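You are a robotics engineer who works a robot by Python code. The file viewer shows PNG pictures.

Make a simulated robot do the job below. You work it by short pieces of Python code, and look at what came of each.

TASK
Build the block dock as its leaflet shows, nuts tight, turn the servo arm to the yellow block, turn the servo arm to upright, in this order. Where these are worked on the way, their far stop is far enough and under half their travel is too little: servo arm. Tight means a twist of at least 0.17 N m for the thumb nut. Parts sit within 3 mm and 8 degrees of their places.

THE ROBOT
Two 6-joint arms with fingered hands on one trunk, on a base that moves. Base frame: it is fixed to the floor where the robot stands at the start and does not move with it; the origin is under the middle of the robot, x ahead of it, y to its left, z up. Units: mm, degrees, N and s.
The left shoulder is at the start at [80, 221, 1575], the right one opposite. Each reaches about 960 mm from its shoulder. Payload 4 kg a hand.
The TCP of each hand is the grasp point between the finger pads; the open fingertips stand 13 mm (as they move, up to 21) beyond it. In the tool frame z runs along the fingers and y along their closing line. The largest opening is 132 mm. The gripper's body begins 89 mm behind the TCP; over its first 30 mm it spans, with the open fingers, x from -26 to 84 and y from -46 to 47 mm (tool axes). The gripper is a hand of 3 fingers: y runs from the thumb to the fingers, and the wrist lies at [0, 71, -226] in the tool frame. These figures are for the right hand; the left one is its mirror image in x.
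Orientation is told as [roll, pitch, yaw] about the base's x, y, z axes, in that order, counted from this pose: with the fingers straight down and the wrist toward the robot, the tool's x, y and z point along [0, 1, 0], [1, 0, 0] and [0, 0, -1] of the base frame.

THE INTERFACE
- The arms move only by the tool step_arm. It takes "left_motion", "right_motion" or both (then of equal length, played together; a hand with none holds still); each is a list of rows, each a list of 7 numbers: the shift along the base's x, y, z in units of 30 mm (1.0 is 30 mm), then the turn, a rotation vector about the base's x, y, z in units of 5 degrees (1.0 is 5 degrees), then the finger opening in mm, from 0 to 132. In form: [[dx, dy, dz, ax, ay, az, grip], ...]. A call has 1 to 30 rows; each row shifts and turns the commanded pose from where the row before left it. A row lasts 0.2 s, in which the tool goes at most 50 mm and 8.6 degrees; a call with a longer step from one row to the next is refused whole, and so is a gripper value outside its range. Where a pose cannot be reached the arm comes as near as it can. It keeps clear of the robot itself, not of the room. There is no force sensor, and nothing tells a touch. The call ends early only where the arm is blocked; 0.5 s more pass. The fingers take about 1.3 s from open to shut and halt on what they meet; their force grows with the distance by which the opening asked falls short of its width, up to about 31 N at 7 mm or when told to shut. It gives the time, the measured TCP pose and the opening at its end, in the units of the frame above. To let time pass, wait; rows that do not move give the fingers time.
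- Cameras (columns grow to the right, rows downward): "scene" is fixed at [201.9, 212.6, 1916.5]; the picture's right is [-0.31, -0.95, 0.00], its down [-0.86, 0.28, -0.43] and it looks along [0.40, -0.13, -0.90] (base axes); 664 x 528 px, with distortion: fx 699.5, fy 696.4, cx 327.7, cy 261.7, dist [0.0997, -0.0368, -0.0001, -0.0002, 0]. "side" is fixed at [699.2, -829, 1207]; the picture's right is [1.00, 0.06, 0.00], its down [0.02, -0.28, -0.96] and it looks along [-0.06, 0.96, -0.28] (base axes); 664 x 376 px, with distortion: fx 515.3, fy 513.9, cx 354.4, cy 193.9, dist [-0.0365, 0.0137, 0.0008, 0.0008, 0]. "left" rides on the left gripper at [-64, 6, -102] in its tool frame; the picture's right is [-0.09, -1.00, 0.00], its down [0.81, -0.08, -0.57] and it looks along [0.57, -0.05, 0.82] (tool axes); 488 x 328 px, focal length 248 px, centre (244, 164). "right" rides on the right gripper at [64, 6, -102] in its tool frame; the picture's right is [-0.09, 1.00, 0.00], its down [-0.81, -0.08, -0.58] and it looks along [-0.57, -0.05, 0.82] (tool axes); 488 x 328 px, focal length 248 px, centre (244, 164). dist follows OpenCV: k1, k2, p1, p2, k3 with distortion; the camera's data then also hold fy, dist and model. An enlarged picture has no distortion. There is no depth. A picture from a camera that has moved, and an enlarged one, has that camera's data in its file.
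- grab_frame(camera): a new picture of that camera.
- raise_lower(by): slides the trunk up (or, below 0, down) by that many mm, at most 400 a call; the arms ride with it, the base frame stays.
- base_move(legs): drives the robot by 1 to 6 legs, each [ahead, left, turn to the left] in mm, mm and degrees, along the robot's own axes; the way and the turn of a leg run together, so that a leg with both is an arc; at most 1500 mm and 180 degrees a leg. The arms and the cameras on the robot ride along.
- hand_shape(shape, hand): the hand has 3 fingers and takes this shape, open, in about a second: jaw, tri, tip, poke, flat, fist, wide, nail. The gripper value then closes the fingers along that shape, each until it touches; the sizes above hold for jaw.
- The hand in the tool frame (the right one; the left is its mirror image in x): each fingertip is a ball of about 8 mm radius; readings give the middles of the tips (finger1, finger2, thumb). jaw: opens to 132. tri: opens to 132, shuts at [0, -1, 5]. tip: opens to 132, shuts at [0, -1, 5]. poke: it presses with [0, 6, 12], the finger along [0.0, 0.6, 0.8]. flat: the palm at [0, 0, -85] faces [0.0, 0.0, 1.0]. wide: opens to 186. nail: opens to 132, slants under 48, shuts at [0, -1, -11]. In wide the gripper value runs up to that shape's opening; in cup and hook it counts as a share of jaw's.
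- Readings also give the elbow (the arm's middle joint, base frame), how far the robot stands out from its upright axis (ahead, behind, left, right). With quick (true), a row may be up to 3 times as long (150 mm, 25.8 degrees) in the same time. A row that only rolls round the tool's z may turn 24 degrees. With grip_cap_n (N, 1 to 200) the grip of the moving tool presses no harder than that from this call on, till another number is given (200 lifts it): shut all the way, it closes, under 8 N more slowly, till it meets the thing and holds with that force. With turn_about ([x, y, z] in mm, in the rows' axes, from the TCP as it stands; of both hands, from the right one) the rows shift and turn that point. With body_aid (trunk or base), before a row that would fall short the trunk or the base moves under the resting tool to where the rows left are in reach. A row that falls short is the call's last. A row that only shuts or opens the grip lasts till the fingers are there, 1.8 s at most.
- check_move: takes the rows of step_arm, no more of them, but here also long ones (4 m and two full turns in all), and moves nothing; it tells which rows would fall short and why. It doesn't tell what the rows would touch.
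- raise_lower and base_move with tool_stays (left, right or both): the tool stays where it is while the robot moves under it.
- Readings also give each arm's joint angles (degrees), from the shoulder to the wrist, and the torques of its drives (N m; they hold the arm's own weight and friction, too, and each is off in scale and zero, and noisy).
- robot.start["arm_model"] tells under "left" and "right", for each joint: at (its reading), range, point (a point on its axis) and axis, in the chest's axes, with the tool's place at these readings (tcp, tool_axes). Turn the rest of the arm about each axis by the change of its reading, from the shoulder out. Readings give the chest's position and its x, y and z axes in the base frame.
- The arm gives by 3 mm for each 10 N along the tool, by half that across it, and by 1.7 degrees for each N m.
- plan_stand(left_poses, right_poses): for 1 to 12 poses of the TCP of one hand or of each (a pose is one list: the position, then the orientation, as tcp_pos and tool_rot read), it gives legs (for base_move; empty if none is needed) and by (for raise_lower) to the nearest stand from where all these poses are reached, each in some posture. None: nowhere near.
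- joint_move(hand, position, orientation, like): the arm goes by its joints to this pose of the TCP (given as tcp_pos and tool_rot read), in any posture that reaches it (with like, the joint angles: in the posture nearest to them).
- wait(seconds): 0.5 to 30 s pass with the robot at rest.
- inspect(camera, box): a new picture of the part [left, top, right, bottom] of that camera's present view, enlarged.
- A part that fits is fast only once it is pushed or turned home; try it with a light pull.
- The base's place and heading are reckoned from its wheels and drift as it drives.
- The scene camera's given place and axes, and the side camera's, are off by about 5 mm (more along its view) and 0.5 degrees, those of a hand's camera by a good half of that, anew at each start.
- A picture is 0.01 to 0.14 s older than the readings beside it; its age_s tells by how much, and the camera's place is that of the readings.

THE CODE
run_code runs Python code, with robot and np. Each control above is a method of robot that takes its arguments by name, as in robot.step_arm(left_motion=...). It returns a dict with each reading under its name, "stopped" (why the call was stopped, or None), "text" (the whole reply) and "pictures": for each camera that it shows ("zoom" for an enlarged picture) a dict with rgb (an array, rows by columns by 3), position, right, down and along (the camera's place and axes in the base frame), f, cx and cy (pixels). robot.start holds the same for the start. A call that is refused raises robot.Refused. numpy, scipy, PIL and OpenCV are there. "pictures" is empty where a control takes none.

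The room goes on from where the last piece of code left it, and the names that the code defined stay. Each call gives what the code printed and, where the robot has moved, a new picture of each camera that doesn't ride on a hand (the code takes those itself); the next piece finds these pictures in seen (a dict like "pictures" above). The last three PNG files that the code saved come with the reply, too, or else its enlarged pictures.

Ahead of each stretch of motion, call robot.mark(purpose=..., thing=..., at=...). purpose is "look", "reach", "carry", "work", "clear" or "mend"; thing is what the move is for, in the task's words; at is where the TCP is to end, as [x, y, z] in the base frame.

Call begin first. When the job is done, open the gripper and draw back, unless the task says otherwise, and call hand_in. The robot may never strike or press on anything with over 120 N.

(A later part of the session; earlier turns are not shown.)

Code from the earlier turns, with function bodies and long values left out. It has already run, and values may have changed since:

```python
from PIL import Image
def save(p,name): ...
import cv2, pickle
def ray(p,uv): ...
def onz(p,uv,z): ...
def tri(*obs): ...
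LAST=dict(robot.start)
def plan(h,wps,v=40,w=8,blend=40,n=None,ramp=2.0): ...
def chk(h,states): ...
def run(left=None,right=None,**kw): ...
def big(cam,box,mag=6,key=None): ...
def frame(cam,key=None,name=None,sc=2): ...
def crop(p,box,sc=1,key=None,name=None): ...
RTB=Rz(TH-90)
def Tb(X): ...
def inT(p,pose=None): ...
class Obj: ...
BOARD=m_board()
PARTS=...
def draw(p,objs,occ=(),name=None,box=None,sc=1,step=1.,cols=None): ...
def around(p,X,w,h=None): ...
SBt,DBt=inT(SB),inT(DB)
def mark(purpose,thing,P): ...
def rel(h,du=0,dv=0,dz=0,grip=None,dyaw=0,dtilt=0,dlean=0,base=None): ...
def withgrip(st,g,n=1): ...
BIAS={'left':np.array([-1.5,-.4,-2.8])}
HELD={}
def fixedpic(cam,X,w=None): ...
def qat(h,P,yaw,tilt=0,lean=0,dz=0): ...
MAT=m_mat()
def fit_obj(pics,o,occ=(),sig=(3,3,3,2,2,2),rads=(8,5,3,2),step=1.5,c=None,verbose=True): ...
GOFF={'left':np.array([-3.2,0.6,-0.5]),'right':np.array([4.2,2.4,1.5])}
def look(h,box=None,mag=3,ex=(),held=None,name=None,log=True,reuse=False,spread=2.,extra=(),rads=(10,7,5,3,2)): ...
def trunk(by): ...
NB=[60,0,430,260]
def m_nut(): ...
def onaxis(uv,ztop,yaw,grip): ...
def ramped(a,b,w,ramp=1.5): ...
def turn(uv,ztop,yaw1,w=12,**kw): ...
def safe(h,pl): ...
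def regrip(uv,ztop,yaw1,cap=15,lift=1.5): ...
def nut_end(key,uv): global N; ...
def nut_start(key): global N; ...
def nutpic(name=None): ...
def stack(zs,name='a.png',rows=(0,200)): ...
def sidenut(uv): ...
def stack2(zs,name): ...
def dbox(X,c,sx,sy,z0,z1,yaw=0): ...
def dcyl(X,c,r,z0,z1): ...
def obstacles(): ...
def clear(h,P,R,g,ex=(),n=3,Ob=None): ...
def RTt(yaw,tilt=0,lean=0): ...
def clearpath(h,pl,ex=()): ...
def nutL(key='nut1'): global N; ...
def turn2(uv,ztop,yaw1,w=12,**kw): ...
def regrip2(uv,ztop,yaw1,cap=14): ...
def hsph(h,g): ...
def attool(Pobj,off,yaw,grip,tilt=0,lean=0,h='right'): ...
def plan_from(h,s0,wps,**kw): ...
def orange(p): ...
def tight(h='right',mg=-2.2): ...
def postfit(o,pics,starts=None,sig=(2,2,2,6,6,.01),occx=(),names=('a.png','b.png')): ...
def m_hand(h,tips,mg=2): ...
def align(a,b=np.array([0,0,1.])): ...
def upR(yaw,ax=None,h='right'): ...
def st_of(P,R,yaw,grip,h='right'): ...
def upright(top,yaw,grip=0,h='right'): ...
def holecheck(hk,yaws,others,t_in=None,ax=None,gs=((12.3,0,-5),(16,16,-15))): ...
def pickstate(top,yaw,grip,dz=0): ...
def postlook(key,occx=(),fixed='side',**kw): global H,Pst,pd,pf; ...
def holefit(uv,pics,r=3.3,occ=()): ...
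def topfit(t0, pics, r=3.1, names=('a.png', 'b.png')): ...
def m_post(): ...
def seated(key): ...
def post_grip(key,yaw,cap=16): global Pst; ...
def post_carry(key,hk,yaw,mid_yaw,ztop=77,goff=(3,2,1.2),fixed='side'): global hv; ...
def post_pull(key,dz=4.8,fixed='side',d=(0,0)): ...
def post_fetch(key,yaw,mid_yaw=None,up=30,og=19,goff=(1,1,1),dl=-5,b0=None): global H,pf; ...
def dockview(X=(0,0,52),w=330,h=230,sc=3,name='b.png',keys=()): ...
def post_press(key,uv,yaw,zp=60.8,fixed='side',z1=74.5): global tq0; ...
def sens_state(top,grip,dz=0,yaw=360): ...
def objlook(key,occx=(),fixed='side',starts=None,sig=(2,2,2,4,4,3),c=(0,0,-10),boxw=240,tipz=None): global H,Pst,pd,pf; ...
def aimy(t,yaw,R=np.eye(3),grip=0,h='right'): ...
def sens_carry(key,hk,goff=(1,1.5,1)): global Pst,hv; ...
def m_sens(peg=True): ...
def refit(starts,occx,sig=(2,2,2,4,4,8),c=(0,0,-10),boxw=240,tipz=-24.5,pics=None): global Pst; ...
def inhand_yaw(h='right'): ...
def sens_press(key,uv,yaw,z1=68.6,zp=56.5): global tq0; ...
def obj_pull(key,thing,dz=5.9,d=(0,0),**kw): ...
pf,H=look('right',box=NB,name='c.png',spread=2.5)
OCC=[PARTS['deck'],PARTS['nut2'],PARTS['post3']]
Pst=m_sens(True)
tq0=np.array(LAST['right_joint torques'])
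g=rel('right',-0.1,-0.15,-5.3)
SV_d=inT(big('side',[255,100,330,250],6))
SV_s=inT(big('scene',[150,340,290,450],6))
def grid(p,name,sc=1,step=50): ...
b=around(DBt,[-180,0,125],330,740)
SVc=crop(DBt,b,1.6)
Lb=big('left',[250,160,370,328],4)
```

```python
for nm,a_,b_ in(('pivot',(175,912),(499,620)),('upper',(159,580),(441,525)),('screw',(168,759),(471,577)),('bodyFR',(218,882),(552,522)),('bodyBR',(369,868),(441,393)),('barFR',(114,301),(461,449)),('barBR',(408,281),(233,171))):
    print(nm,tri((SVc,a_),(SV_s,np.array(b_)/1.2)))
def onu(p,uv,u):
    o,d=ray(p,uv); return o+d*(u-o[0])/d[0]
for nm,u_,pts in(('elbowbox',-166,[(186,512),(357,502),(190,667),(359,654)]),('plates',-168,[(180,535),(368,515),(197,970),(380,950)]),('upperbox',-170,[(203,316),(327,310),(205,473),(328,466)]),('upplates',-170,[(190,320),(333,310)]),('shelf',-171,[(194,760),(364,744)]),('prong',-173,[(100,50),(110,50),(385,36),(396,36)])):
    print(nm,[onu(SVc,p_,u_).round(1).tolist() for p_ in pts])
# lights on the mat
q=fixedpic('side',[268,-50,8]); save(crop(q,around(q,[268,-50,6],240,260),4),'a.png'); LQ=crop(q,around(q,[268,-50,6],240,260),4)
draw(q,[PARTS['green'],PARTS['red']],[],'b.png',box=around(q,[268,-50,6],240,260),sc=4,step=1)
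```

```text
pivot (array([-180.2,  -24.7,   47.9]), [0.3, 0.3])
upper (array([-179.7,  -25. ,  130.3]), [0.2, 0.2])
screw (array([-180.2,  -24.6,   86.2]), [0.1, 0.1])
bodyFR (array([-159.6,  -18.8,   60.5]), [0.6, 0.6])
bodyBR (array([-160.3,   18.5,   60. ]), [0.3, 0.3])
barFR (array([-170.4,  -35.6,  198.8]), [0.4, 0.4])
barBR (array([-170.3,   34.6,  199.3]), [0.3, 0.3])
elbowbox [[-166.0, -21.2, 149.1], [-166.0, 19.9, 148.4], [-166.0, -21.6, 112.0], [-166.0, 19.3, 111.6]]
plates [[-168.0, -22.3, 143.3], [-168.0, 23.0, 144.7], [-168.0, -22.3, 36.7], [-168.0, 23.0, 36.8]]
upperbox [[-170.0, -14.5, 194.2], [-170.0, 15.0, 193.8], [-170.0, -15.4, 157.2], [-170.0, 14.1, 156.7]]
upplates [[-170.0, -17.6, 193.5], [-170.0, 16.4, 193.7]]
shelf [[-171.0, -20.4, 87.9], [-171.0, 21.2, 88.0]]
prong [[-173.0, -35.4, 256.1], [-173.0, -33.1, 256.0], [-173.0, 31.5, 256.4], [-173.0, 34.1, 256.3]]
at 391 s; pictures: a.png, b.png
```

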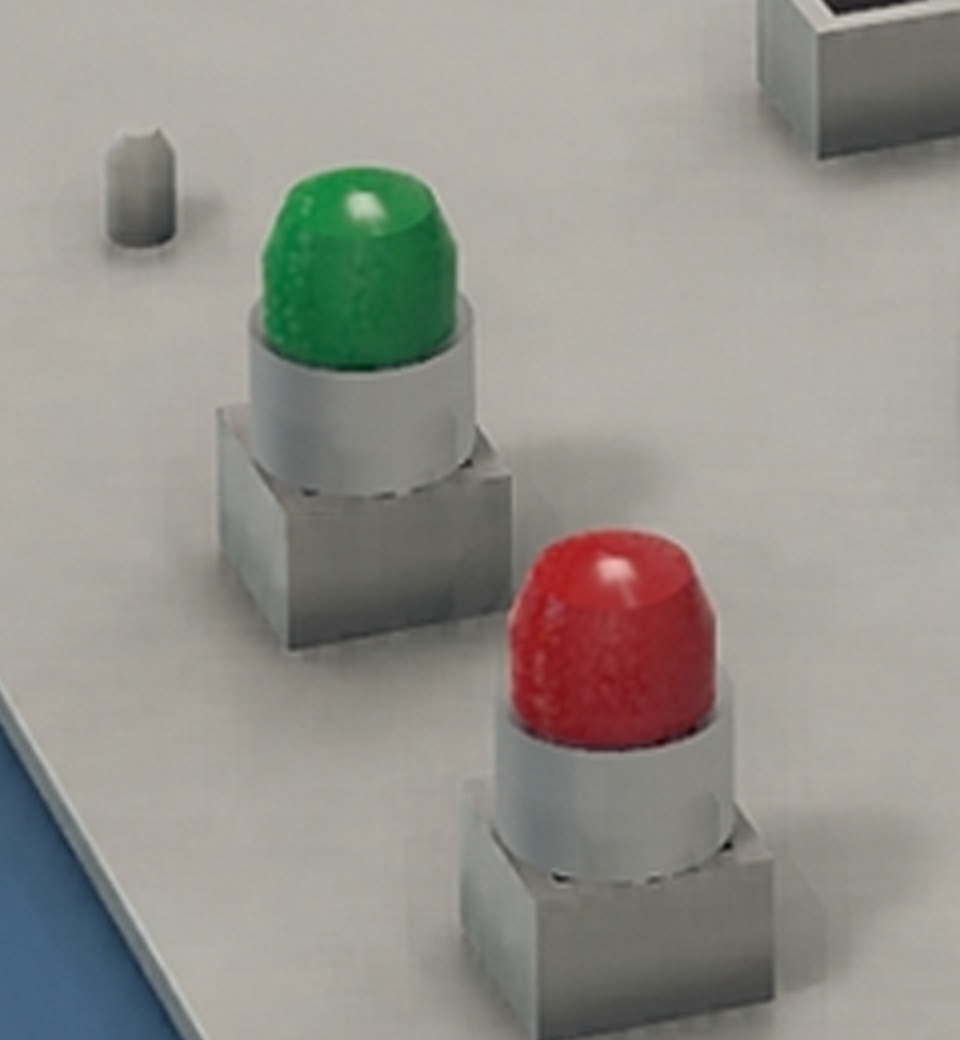

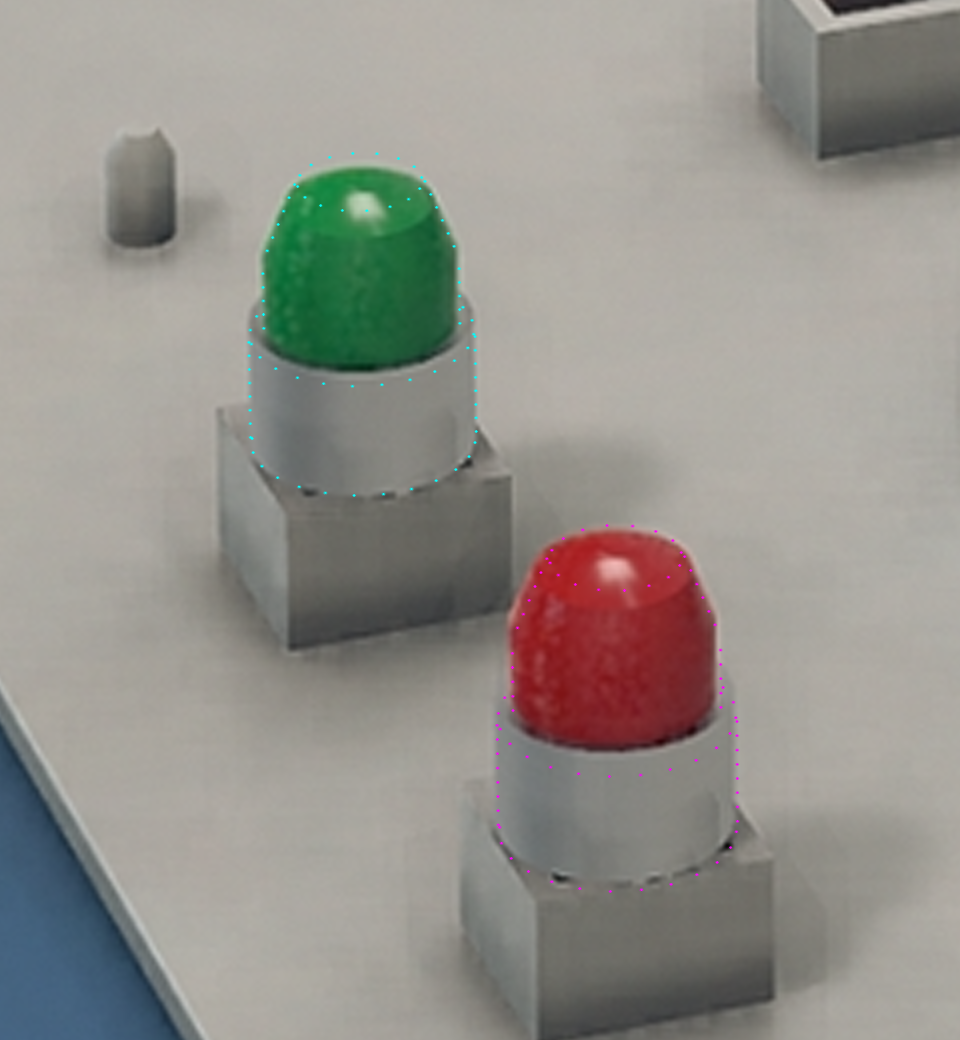

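```python
def m_light(peg=False):
    o=Obj().cone(0,0,-18,-8.8,7.45,7.45).circ(0,0,-18,7.45,24).circ(0,0,-8.8,7.45,24).cone(0,0,-8.8,-4.5,6.45,6.45).cone(0,0,-4.5,0,6.45,4.75).circ(0,0,0,4.75,20)
    if peg: o.cone(0,0,-24,-18,3.5,3.5)
    return o
for k in('green','red'):
    o=m_light().at(np.array([PARTS[k].t[0],PARTS[k].t[1],17.0]),np.eye(3)); fit_obj([q,SBt],o,[MAT],sig=(1,1,1,.1,.1,.01),rads=(5,3,2),step=.8); PARTS[k]=o
draw(q,[PARTS['green'],PARTS['red']],[],'b.png',box=around(q,[268,-50,6],240,260),sc=3,step=1)
SERVO=[((-180,0),40,38,0,60.5),((-180,0),60,52,0,3),((-180,0),24,50,37,144),((-180,0),28,42,112,149),((-180,0),20,34,149,194),((-180,0),20,70,194,199),((-180,33.5),14,4,199,256),((-180,-33.5),14,4,199,256)]
_obst=obstacles
def obstacles():
    Ob=_obst(); Ob['servo']=lambda X:np.minimum.reduce([dbox(X,*b) for b in SERVO]); Ob['board']=lambda X:dbox(X,(-75.3,0),300.4,130,-14,0)
    Ob['deck']=lambda X:np.minimum.reduce([dbox(X,(0.2,-.15),136,92,36,42),dbox(X,(0,0),90,88,0,36),dbox(X,(0,0),128,50,0,36)])
    return Ob
_hs=hsph
def hsph(h,g):
    s=_hs(h,g); s=s[(s[:,2]>-100)|(np.abs(s[:,0])>30)]
    ex=[[0,-18,-116,34],[0,18,-116,34],[0,0,-120,36]]+[[38*np.cos(a),2+48*np.sin(a),-124+22*np.sin(a),7] for a in np.linspace(0,2*np.pi,16,endpoint=False)]+[[0,20,-150,38],[0,38,-175,40],[0,55,-200,48],[0,71,-226,56]]
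    return np.vstack([s,ex])
SOCK={'red':(-96.8,-42.3),'green':(-134.8,-42.3)}
def axis_tool(extra):
    pdir=np.array([np.sin(np.radians(27)),np.cos(np.radians(27)),0]); side=np.array([pdir[1],-pdir[0],0])
    a=np.array([0,0,-1.])+pdir*np.tan(np.radians(5.7))+side*np.tan(np.radians(extra)); return a/np.linalg.norm(a)
for k in('green','red'):
    Ob=obstacles(); Ob['other']=lambda X,c=SOCK['red' if k=='green' else 'green']:dcyl(X,c,7.5,10,29)
    for ex_ in(0,-8,-15):
        ax=axis_tool(ex_)
        for yaw in(500,515,530,545,560):
            R=upR(yaw,ax); P=np.array([*SOCK[k],10.2+8])-R@[6.4,2.3,4]; res={}
            for g_ in((13,4,-10),26):
                for dz in(0,30):
                    for d,kk in clear('right',P+[0,0,dz],R,g_,('table','sockG' if k=='green' else 'sockR'),6,Ob): res[kk]=min(res.get(kk,99),d)
            s=st_of(P,R,yaw,0); print(k,ex_,yaw,sorted(res.items(),key=lambda x:x[1])[:4],qat('right',Tb(s[:3]),*s[3:6]))
```

```text
fit: t [243.16 -50.2   16.94] rot [ 0.01 -0.   -0.  ] n [110, 102] med 0.2 sd [0.09 0.07 0.1  0.19 0.19 0.02]
  fit: t [295.19 -50.22  16.92] rot [ 0.02 -0.    0.  ] n [102, 104] med 0.22 sd [0.09 0.07 0.1  0.19 0.19 0.02]
green 0 500 [('servo', -24.5), ('board', 5.2), ('sockR', 16.9), ('other', 18.7)] [-55.  30.  28. -37. -69. -70.]
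green 0 515 [('servo', -16.6), ('board', 5.2), ('sockR', 23.0), ('other', 23.7)] [-56.  25.  36. -39. -63. -83.]
green 0 530 [('servo', -14.6), ('board', 5.2), ('other', 20.5), ('sockR', 20.5)] [-56.  21.  42. -39. -57. -96.]
green 0 545 [('servo', -17.2), ('board', 5.2), ('other', 17.4), ('sockR', 17.6)] [ -55.   18.   47.  -37.  -49. -111.]
green 0 560 [('servo', -24.4), ('board', 5.2), ('other', 14.0), ('sockR', 14.5)] [ -54.   16.   51.  -31.  -42. -129.]
green -8 500 [('servo', -8.2), ('board', 4.5), ('other', 17.0), ('sockR', 17.0)] [-54.  20.  45. -34. -67. -72.]
green -8 515 [('servo', -1.3), ('board', 4.5), ('sockR', 23.1), ('other', 23.3)] [-53.  18.  48. -35. -60. -85.]
green -8 530 [('servo', -6.0), ('board', 4.5), ('sockR', 20.5), ('other', 20.6)] [ -52.   17.   50.  -32.  -52. -101.]
green -8 545 [('servo', -5.8), ('board', 4.5), ('other', 17.2), ('sockR', 17.6)] [ -51.   16.   52.  -27.  -45. -118.]
green -8 560 [('servo', -13.1), ('board', 4.5), ('other', 12.6), ('sockR', 14.7)] [ -50.   15.   53.  -18.  -40. -139.]
green -15 500 [('board', 4.0), ('servo', 8.2), ('other', 15.1), ('sockR', 16.9)] [-52.  14.  53. -32. -63. -72.]
green -15 515 [('board', 4.0), ('servo', 10.6), ('other', 22.2), ('sockR', 23.2)] [-51.  14.  54. -30. -55. -87.]
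green -15 530 [('board', 4.0), ('servo', 8.1), ('other', 20.5), ('sockR', 20.6)] [ -49.   13.   55.  -25.  -48. -104.]
green -15 545 [('servo', 2.1), ('board', 4.0), ('other', 15.9), ('sockR', 17.7)] [ -48.   14.   54.  -17.  -42. -124.]
green -15 560 [('servo', -4.7), ('board', 4.0), ('other', 11.1), ('sockR', 14.8)] [ -46.   15.   52.   -6.  -38. -147.]
red 0 500 [('servo', -10.0), ('other', -6.6), ('nut1', -5.5), ('deck', -3.0)] [-52.  20.  44. -37. -72. -76.]
red 0 515 [('other', -0.8), ('sockG', 2.0), ('servo', 3.3), ('board', 5.2)] [-53.  17.  49. -38. -65. -88.]
red 0 530 [('other', 1.8), ('board', 5.2), ('sockG', 5.7), ('servo', 14.9)] [ -53.   15.   53.  -38.  -58. -101.]
red 0 545 [('other', 4.5), ('board', 5.2), ('sockG', 6.0), ('servo', 12.2)] [ -52.   12.   56.  -35.  -50. -117.]
red 0 560 [('board', 5.2), ('other', 7.1), ('sockG', 7.4), ('servo', 9.6)] [ -51.   10.   59.  -28.  -43. -135.]
red -8 500 [('nut1', -11.1), ('deck', -6.9), ('other', -4.8), ('studL', -4.4)] [-50.  14.  55. -34. -68. -76.]
red -8 515 [('nut1', 0.1), ('other', 0.6), ('deck', 2.3), ('sockG', 4.1)] [-50.  12.  57. -33. -60. -90.]
red -8 530 [('other', 3.1), ('board', 4.5), ('sockG', 6.9), ('nut1', 13.4)] [ -49.   11.   59.  -31.  -53. -105.]
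red -8 545 [('other', 4.4), ('board', 4.5), ('sockG', 7.1), ('deck', 15.3)] [ -48.   10.   60.  -24.  -46. -123.]
red -8 560 [('board', 4.5), ('other', 7.0), ('sockG', 8.4), ('deck', 9.6)] [ -47.   10.   60.  -15.  -41. -144.]
red -15 500 [('nut1', -15.3), ('deck', -9.8), ('studL', -9.2), ('other', -3.4)] [-49.   9.  61. -32. -63. -76.]
red -15 515 [('nut1', -5.3), ('deck', -2.0), ('other', 1.0), ('studL', 2.7)] [-47.   8.  62. -29. -55. -92.]
red -15 530 [('board', 4.0), ('other', 4.1), ('sockG', 8.2), ('nut1', 8.4)] [ -46.    8.   62.  -23.  -48. -109.]
red -15 545 [('board', 4.0), ('other', 4.5), ('sockG', 8.5), ('deck', 12.5)] [ -44.    9.   61.  -14.  -43. -130.]
red -15 560 [('board', 4.0), ('deck', 6.6), ('other', 7.0), ('sockG', 9.6)] [ -43.   10.   60.   -3.  -40. -153.]
at 391 s; pictures: b.png
```

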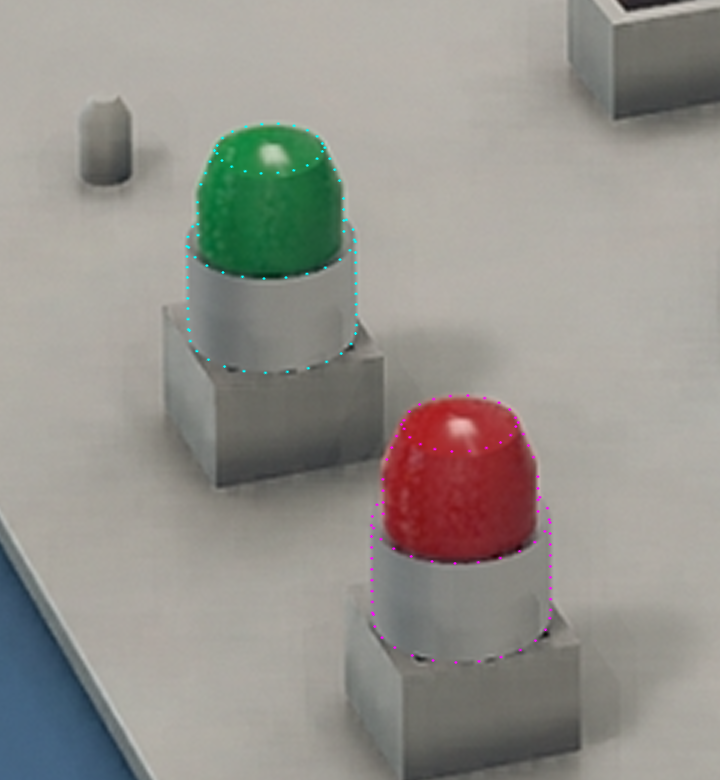

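```python
LP=np.array([6.7,2.0,4.4])
def light_state(k,yaw,ex_,grip,dz=0):
    R=upR(yaw,axis_tool(ex_)); t=PARTS[k].t; return st_of(np.array([t[0],t[1],t[2]-18+7.8+dz])-R@LP,R,yaw,grip)
def light_fetch(k,yaw,ex_,w1,og,mid,goff=(2.5,0.5,0.8),thing='sensor',pre=()):
    global pf,H
    t=PARTS[k].t; o=rel('right',0,0,0,grip=og); BIAS['right']=np.array([3.0,1.3,-4.8])
    w2=light_state(k,mid,ex_,28,dz=78); w2[:3]+=RTB@[-80,0,0]; w3=light_state(k,yaw,ex_,28,dz=42); w4=light_state(k,yaw,ex_,28,dz=0.8)
    pl=np.vstack([o,plan_from('right',o,[w1,*pre,w2,w3,w4],v=36,w=8.3,blend=[14]+[25]*len(pre)+[45,18],ramp=2.5)]); chk('right',pl); clearpath('right',pl,('table',)); safe('right',pl)
    return pl,w1,w4
pl,w1,w4=light_fetch('red',468,-6,rel('right',0,0,28,grip=22),21,478)
```

```text
right 14 rows; qmin [ -43.  -14.    0.   74.  -35.  -76. -108.] qmax [   8.    3.    0.   97.  -31.  -57. -101.] maxstep 7.0
  clear [('deck', (2.4, 0)), ('sB', (3.3, 0)), ('red', (5.3, 13)), ('green', (8.7, 13)), ('post3', (8.8, 0))]
at 391 s; pictures: none, as the robot has not moved
```

```python
STAT=lambda ex=():[BOARD,MAT]+[o for k,o in PARTS.items() if k not in ex]
mark('clear','sensor',w1[:3]); run(right=pl[:1]); mark('reach','red light',w4[:3]); run(right=pl[1:])
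GOFF['right']=np.array([2.5,0.5,0.8]); pf,H=look('right',box=NB,name='c.png',spread=2.5); print(H.R.T@(PARTS['red'].t+[0,0,-10.2]-H.t))
q=dockview(X=(0,0,52),keys=('post4','sA','sB'),name='b.png')
```

```text
right t 392.1 tcp(table) [ -3.6 -31.5  65.8] err [-1.7 -0.7  0.1] rot err [ 0.1 -0.2 -0.9] gap 21.8 q [-43.6, 3.3, 0.0, 74.6, -35.6, -72.3, -104.1] chest z 1584.6
right t 395.7 tcp(table) [292.2 -46.6  19.5] err [-2.   0.4  2.8] rot err [-0.1  0.1 -1.1] gap 26.8 q [7.1, -9.9, 0.0, 80.3, -33.8, -58.3, -99.2] chest z 1584.4
  cam q [0.63, 0.63, 0.63, 0.61, 0.56, 0.41, 0.28] n 389 moved [-1.33 -0.22 -0.34  0.04 -0.06  0.  ] sd [0.32 0.17 0.22 0.09 0.12 0.04]
  tool [294.86 -43.03  11.66] cam-given [1.2 0.3 0.5] bias [ 2.21  1.52 -5.06] [-0.2 -0.1 -1. ]
[7.1 1.2 4.9]
  q 0.317 [30.4  12.49 66.51] [ 0.04 -0.01 -0.  ]
  q 0.308 [30.4  12.52 66.48] [ 0.06 -0.02 -0.  ]
  q 0.175 [ 0.29 31.75 61.87] [ 0.11 -0.08  0.  ]
  q 0.162 [ 0.29 31.08 63.72] [ 0.07 -0.07 -0.  ]
  q 0.907 [  0.38 -32.04  62.2 ] [-0.58 -0.11 -0.01]
  q 0.907 [  0.38 -32.04  62.2 ] [-0.57 -0.11  0.  ]
at 396 s; pictures: scene, side, c.png, b.png
```

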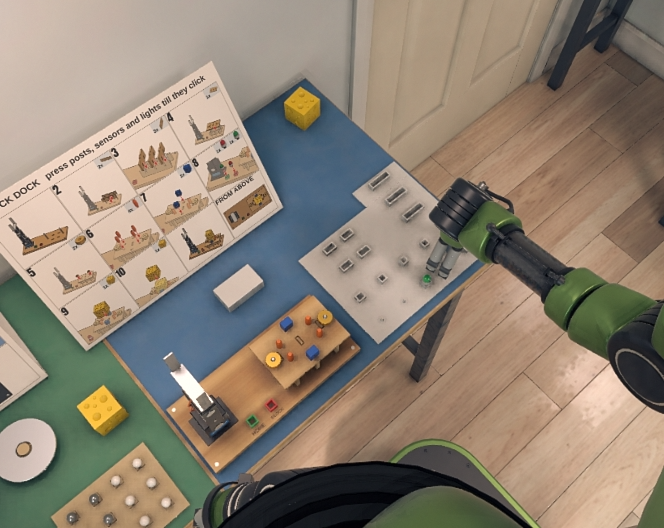

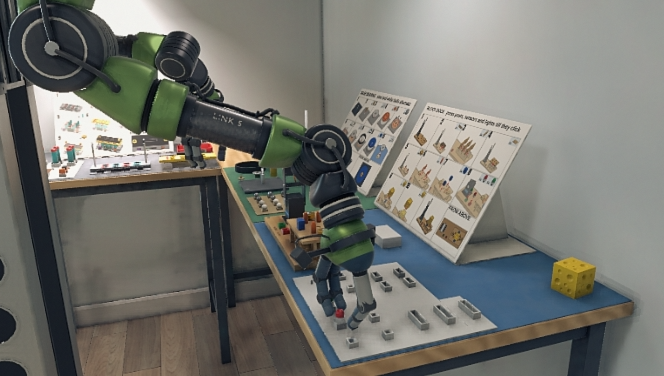

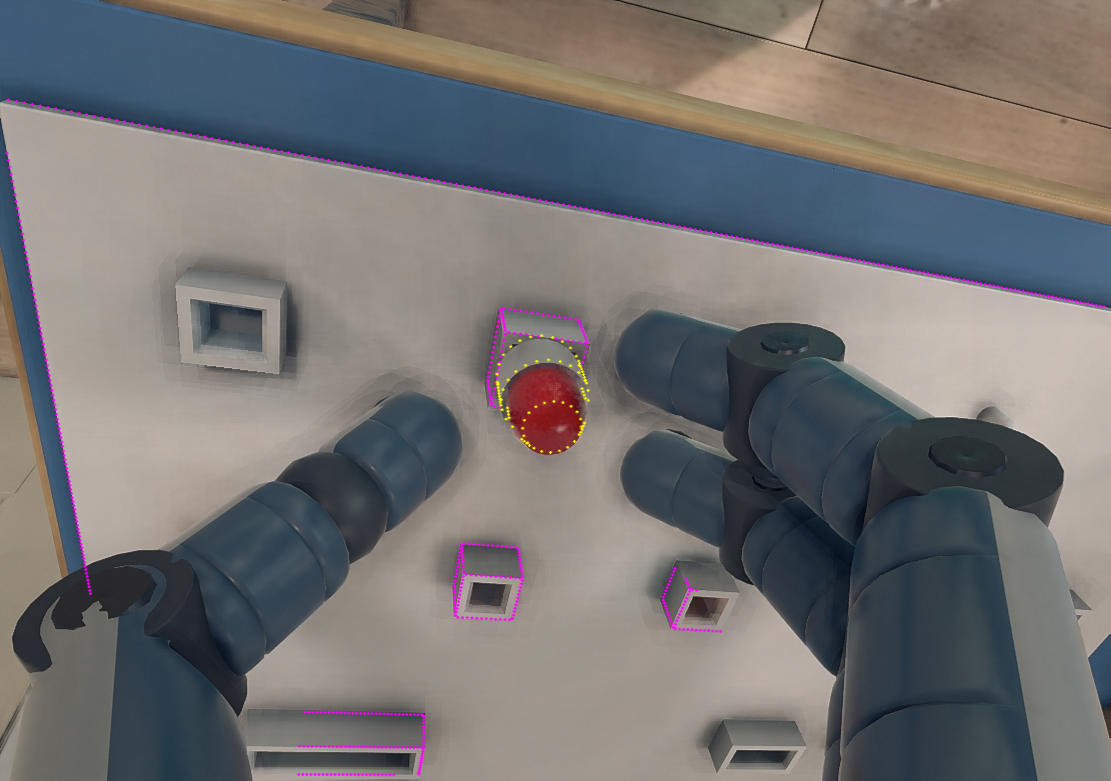

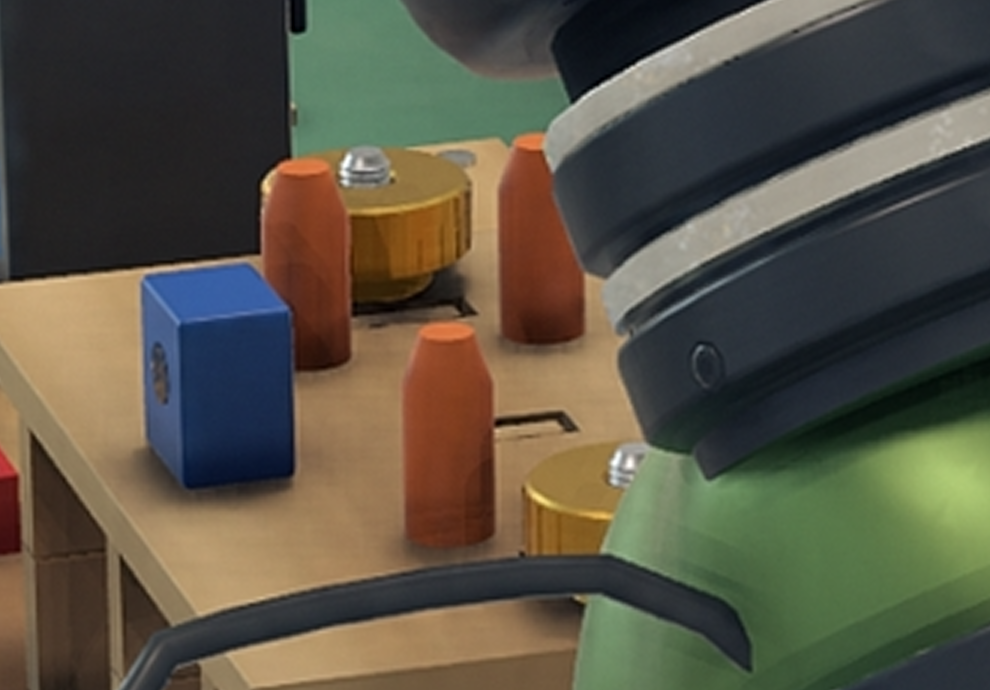

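```python
def light_grip(k,yaw,ex_,cap=17):
    global Pst
    g=light_state(k,yaw,ex_,22); mark('reach',k+' light',g[:3]); run(right=withgrip(np.array([g]),0),grip_cap_n=cap); print(LAST['right_fingertips'])
    ax=axis_tool(ex_); HELD['right']=(np.array([6.4,2.5,3.4])+10.2*ax,align(np.array([0,0,-1.]),ax)@np.diag([1,-1,-1.])); Pst=m_light()
    objlook(k,[MAT],sig=(2,2,2,4,4,.01),c=(0,0,-9)); pin()
def pin():
    p=HELD['right'][0]+HELD['right'][1]@[0,0,-10.2]; f1,_,th=np.array(LAST['right_fingertips']); f1[0]=12; th[0]=0; d=(f1-th)[:2]; d/=np.linalg.norm(d)
    print('  pinch point',p,'off line (+ outward) %.2f'%((p-th)[:2]@[d[1],-d[0]]))
light_grip('red',468,-6)
```

```text
right t 397.4 tcp(table) [292.1 -46.   19.5] err [-1.2  1.3  3.3] rot err [-0.4  0.1 -1. ] gap 9.6 q [7.4, -10.1, 0.0, 80.5, -33.3, -57.6, -100.0] chest z 1584.4
[[12.6, 12.2, 5.5], [-11.3, 2.9, 3.0], [-0.5, -12.3, 2.4]]
  cam q [0.73, 0.73, 0.73, 0.7, 0.5, 0.49, 0.3] n 299 moved [-0.92 -0.02 -1.31 -0.06 -0.04 -0.03] sd [0.41 0.18 0.24 0.09 0.14 0.04]
  tool [294.75 -42.42  11.74] cam-given [ 1.6  0.5 -0.5] bias [ 1.3   2.35 -4.45] [-0.4 -0.2 -0.9]
  q 0.477 [296.23 -48.65  16.98] [ -6.48   1.59 -71.46]
  q 0.463 [295.96 -48.6   16.84] [ -6.1    1.68 -72.16]
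  q 0.211 [294.85 -49.8   19.6 ] [ -0.3    3.65 -72.  ]
  in hand [ 6.15  1.25 -5.4 ]
  sd [0.1 0.1 0.2 0.8 1.1 0. ] axis(T) [6.6 0.6] axis(tool) [-1.   1.3] 
  pinch point [6.3 1.  4.8] off line (+ outward) -0.17
at 397 s; pictures: scene, side, a.png, b.png
```

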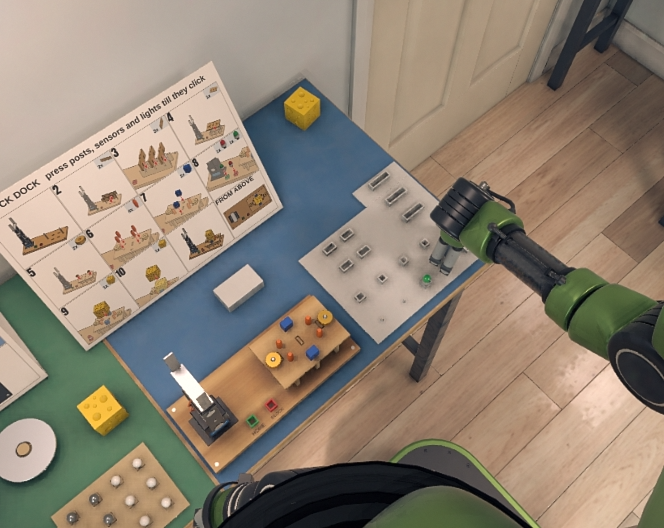

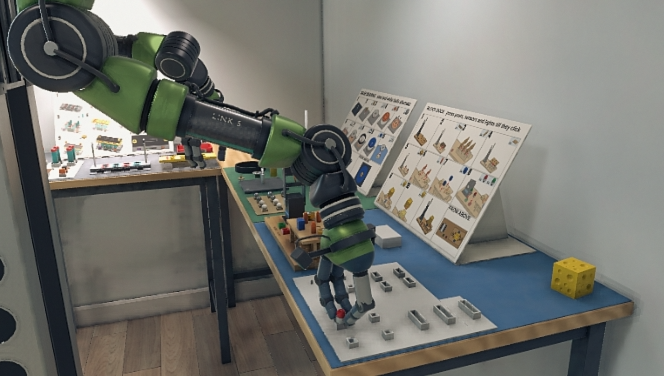

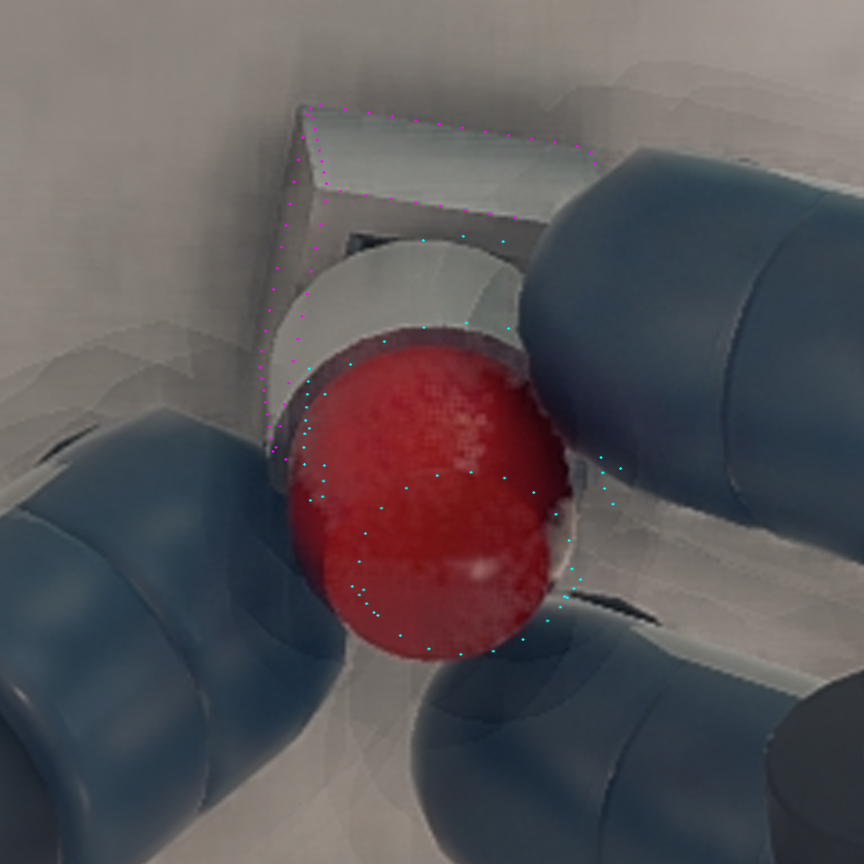

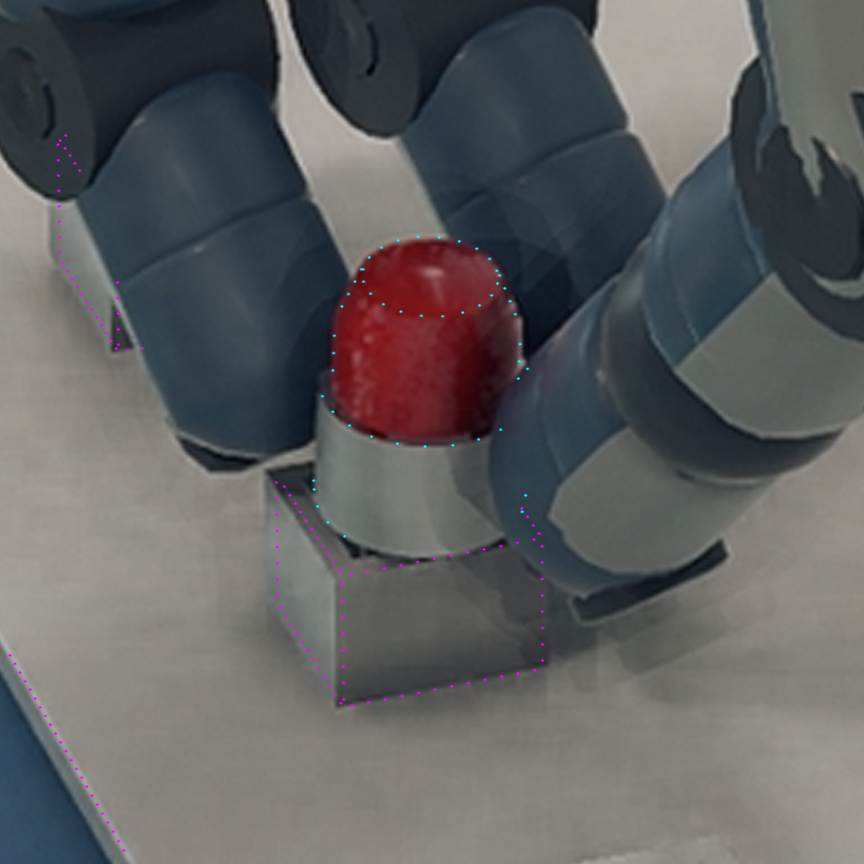

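```python
LST=[(x,y,z,0,0,0) for x in(-1.5,0,1.5) for y in(-1.5,0,1.5) for z in(0,1)]
refit(LST,[MAT],sig=(2,2,2,5,5,.01),c=(0,0,-9),tipz=-18); pin()
```

```text
q 0.542 [297.59 -49.13  17.96] [ -3.67   2.94 -71.37]
  q 0.542 [297.6  -49.13  17.96] [ -3.68   2.95 -71.36]
  q 0.541 [297.59 -49.13  17.95] [ -3.67   2.93 -71.36]
  in hand [ 6.98  0.25 -6.56]
  sd [0.1 0.1 0.2 0.7 0.6 0. ] axis(T) [ 4.4 -1.6] axis(tool) [0.3 4.1] tip [296.2 -48.6   0. ]
  pinch point [ 6.9 -0.5  3.6] off line (+ outward) 1.01
at 397 s; pictures: a.png, b.png
```

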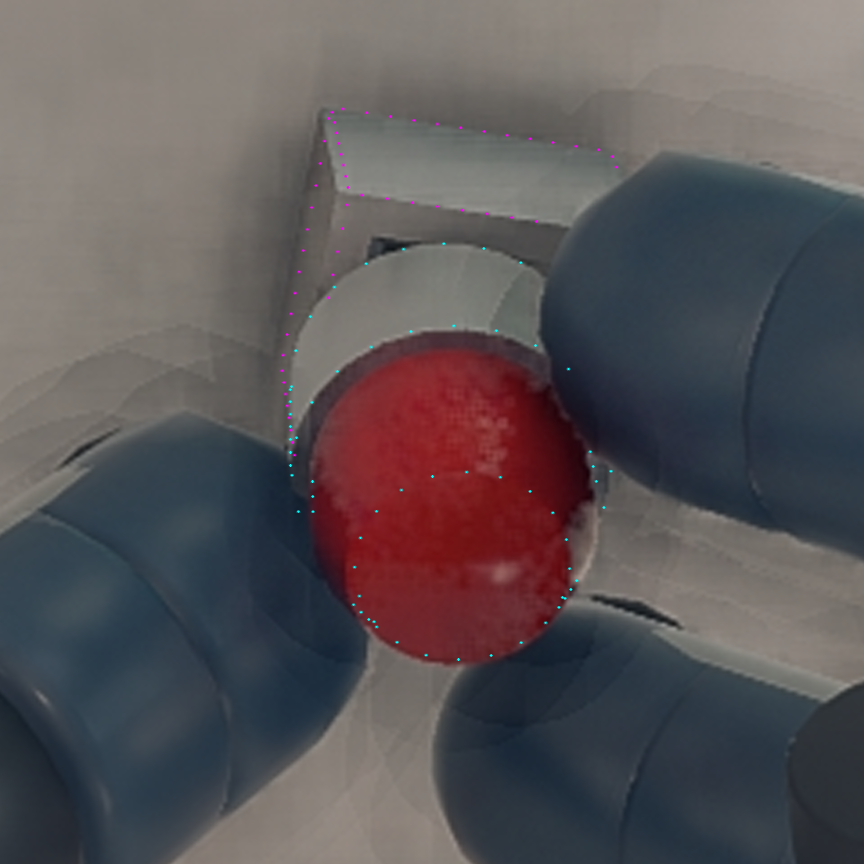

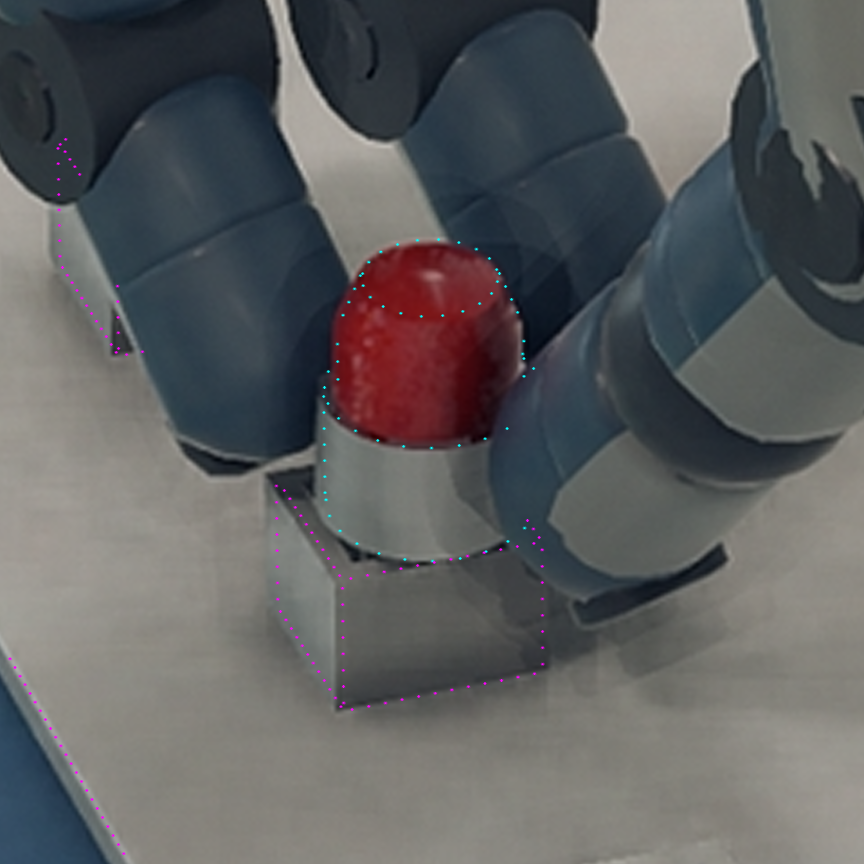

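```python
q=fixedpic('scene',np.array([-115,-42,10.])); save(crop(q,around(q,np.array([-115,-42,10.]),330,230),3),'a.png')
q=fixedpic('side',np.array([-115,-42,10.])); save(crop(q,around(q,np.array([-115,-42,10.]),330,230),3),'b.png')
r=robot.grab_frame(camera='scene'); 
from PIL import Image
Image.fromarray(r['pictures']['scene']['rgb']).resize((1328,1056)).save('c.png')
```

```text
at 397 s; pictures: a.png, b.png, c.png
```

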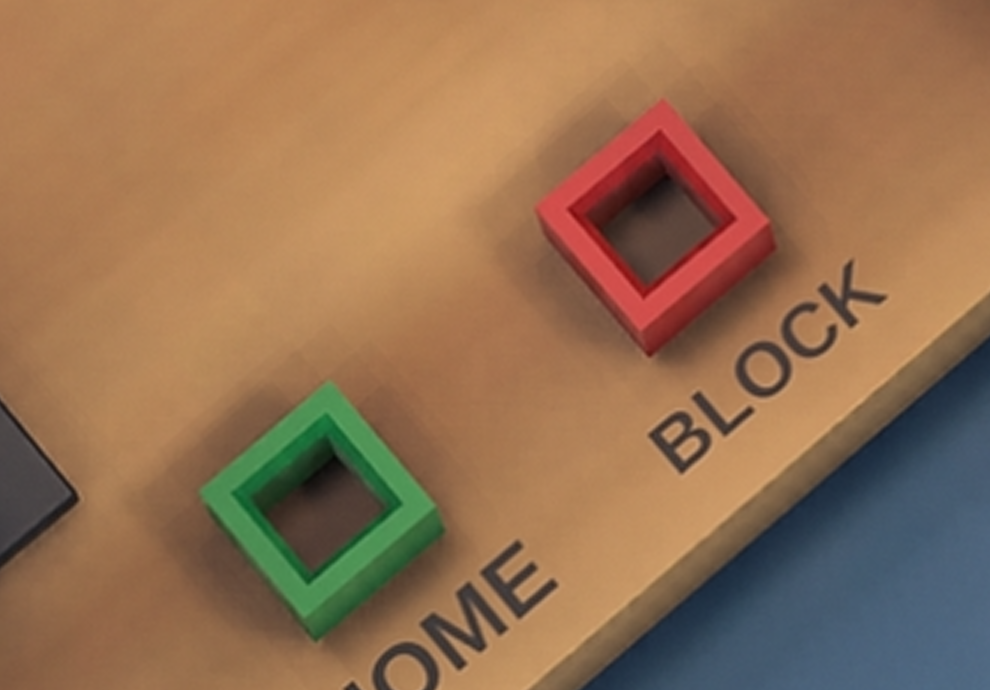

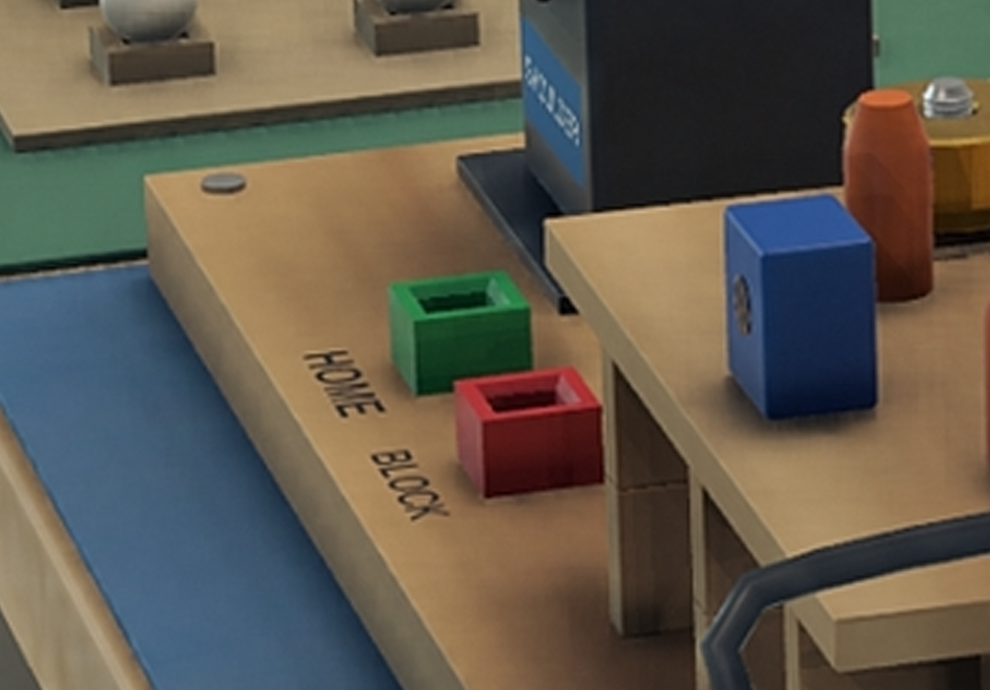

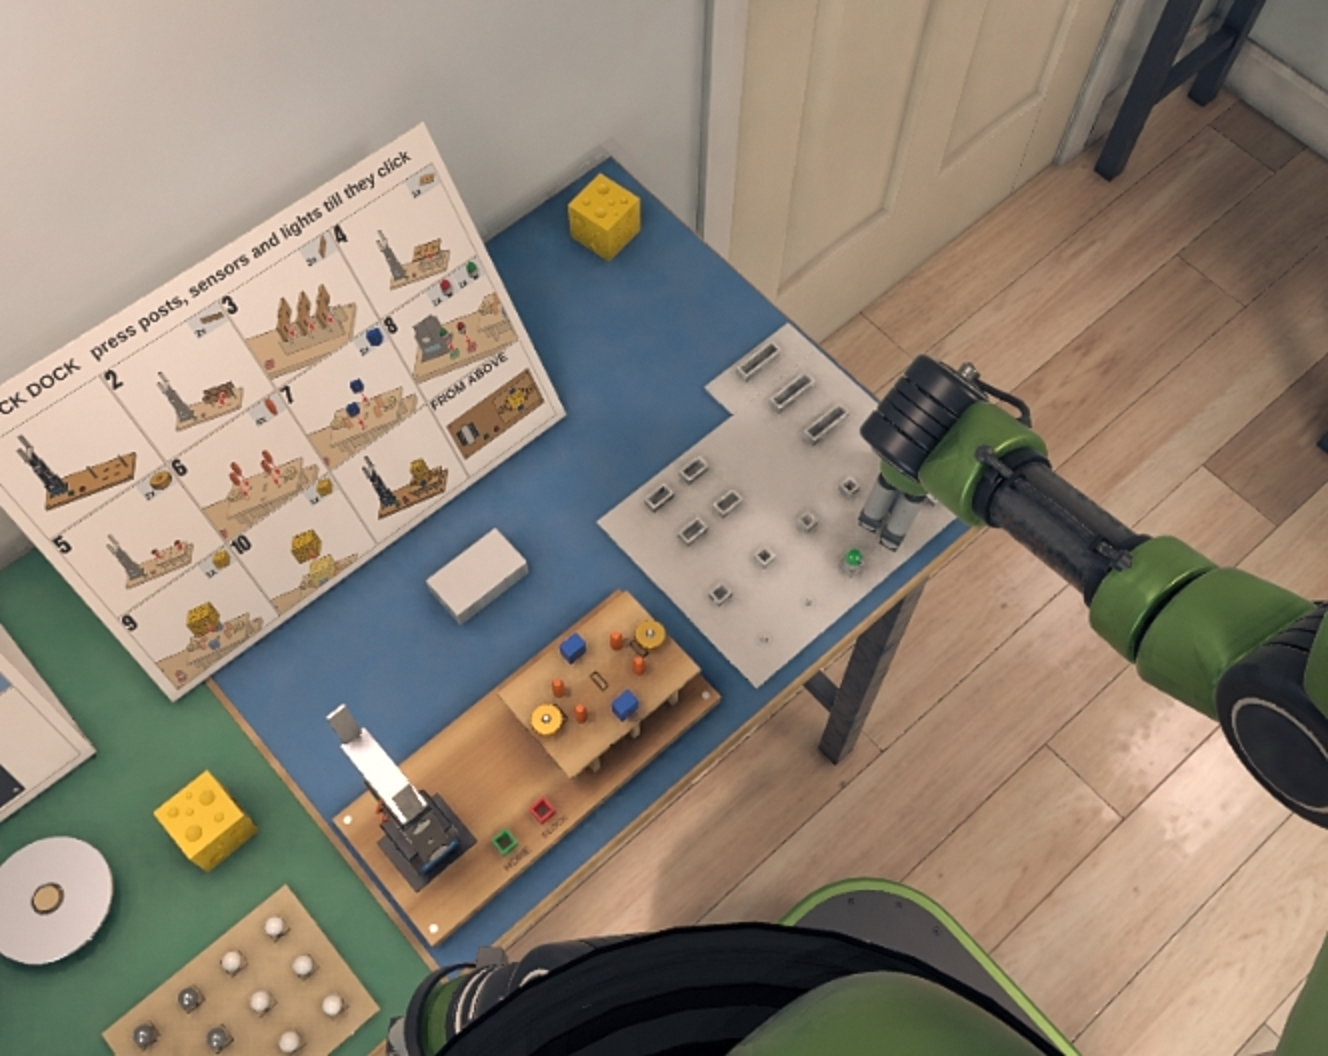

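```python
q=dockview(X=(0,10,52),keys=('post1','post2','post3','post4','sA','sB'))
for k in ('post1','post2','post3','post4','sA','sB','nut1','nut2'): print(k,PARTS[k].t.round(2))
for yaw in (510,520,530,535,540,550):
    s=upright([-96.8,-42.3,28.2],yaw); P=Tb(s[:3])+BIAS['right']
    print(yaw,s.round(1),qat('right',Tb(s[:3]),*s[3:6]),clear('right',P,RTt(*s[3:6]),10,('red',),4),clear('right',P,RTt(*s[3:6]),26,('red',),2))
```

```text
q 0.650 [-29.79  14.29  65.11] [-0.34  0.08  0.  ]
  q 0.648 [-29.79  14.28  65.09] [-0.32  0.08 -0.  ]
  q 0.821 [-30.1  -13.75  65.17] [ 0.08  0.02 -0.  ]
  q 0.820 [-30.1  -13.73  65.16] [ 0.07  0.01 -0.  ]
  q 0.942 [ 30.31 -14.13  65.12] [-0.31  0.07 -0.  ]
  q 0.942 [ 30.31 -14.13  65.12] [-0.31  0.07 -0.  ]
  q 0.314 [30.4 12.9 65.6] [ 0.    0.01 -0.  ]
  q 0.311 [30.4  12.55 65.5 ] [0.02 0.   0.  ]
  q 0.179 [ 0.3  31.08 63.67] [ 0.14  0.   -0.  ]
  q 0.166 [ 0.29 30.66 62.52] [ 0.11 -0.06 -0.  ]
  q 0.904 [  0.38 -32.05  62.11] [-0.56 -0.1   0.  ]
  q 0.904 [  0.38 -32.05  62.11] [-0.56 -0.1  -0.  ]
post1 [-29.8  13.9  65.2]
post2 [-30.1 -14.1  65.2]
post3 [ 30.3 -14.1  65.2]
post4 [30.4 13.8 65.2]
sA [ 0.3 32.  61.9]
sB [  0.4 -32.2  62. ]
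nut1 [-53.6  -0.5  55.1]
nut2 [54.  -0.1 55. ]
510 [496.1 215.8 834.  510.9  -0.   -3.8   0. ] [-54.  16.  51. -39. -67. -82.] [(1.3, 'sockR'), (2.4, 'sockG'), (5.7, 'nut1'), (6.1, 'board')] [(0.8, 'sockG'), (3.4, 'nut1')]
520 [494.8 215.8 834.  520.9   0.   -3.8   0. ] [-54.  14.  54. -40. -61. -90.] [(1.2, 'sockR'), (3.0, 'sockG'), (6.1, 'board'), (12.3, 'nut1')] [(3.7, 'sockG'), (5.6, 'board')]
530 [493.7 215.6 834.  530.9   0.1  -3.7   0. ] [-53.  12.  56. -39. -56. -99.] [(0.8, 'sockR'), (4.5, 'sockG'), (6.2, 'board'), (17.4, 'table')] [(5.6, 'board'), (7.3, 'sockR')]
535 [493.1 215.4 834.  535.9   0.1  -3.7   0. ] [ -53.   11.   57.  -38.  -53. -104.] [(0.5, 'sockR'), (5.8, 'sockG'), (6.2, 'board'), (17.4, 'table')] [(5.6, 'board'), (7.0, 'sockR')]
540 [492.5 215.2 834.  540.9   0.2  -3.7   0. ] [ -53.   10.   58.  -37.  -50. -110.] [(0.1, 'sockR'), (6.2, 'board'), (7.3, 'sockG'), (17.4, 'table')] [(5.6, 'board'), (6.5, 'sockR')]
550 [491.5 214.6 834.  550.9   0.2  -3.7   0. ] [ -52.    9.   60.  -33.  -45. -121.] [(-0.6, 'sockR'), (6.2, 'board'), (10.8, 'sockG'), (16.6, 'servo')] [(5.5, 'sockR'), (5.7, 'board')]
at 397 s; pictures: b.png
```

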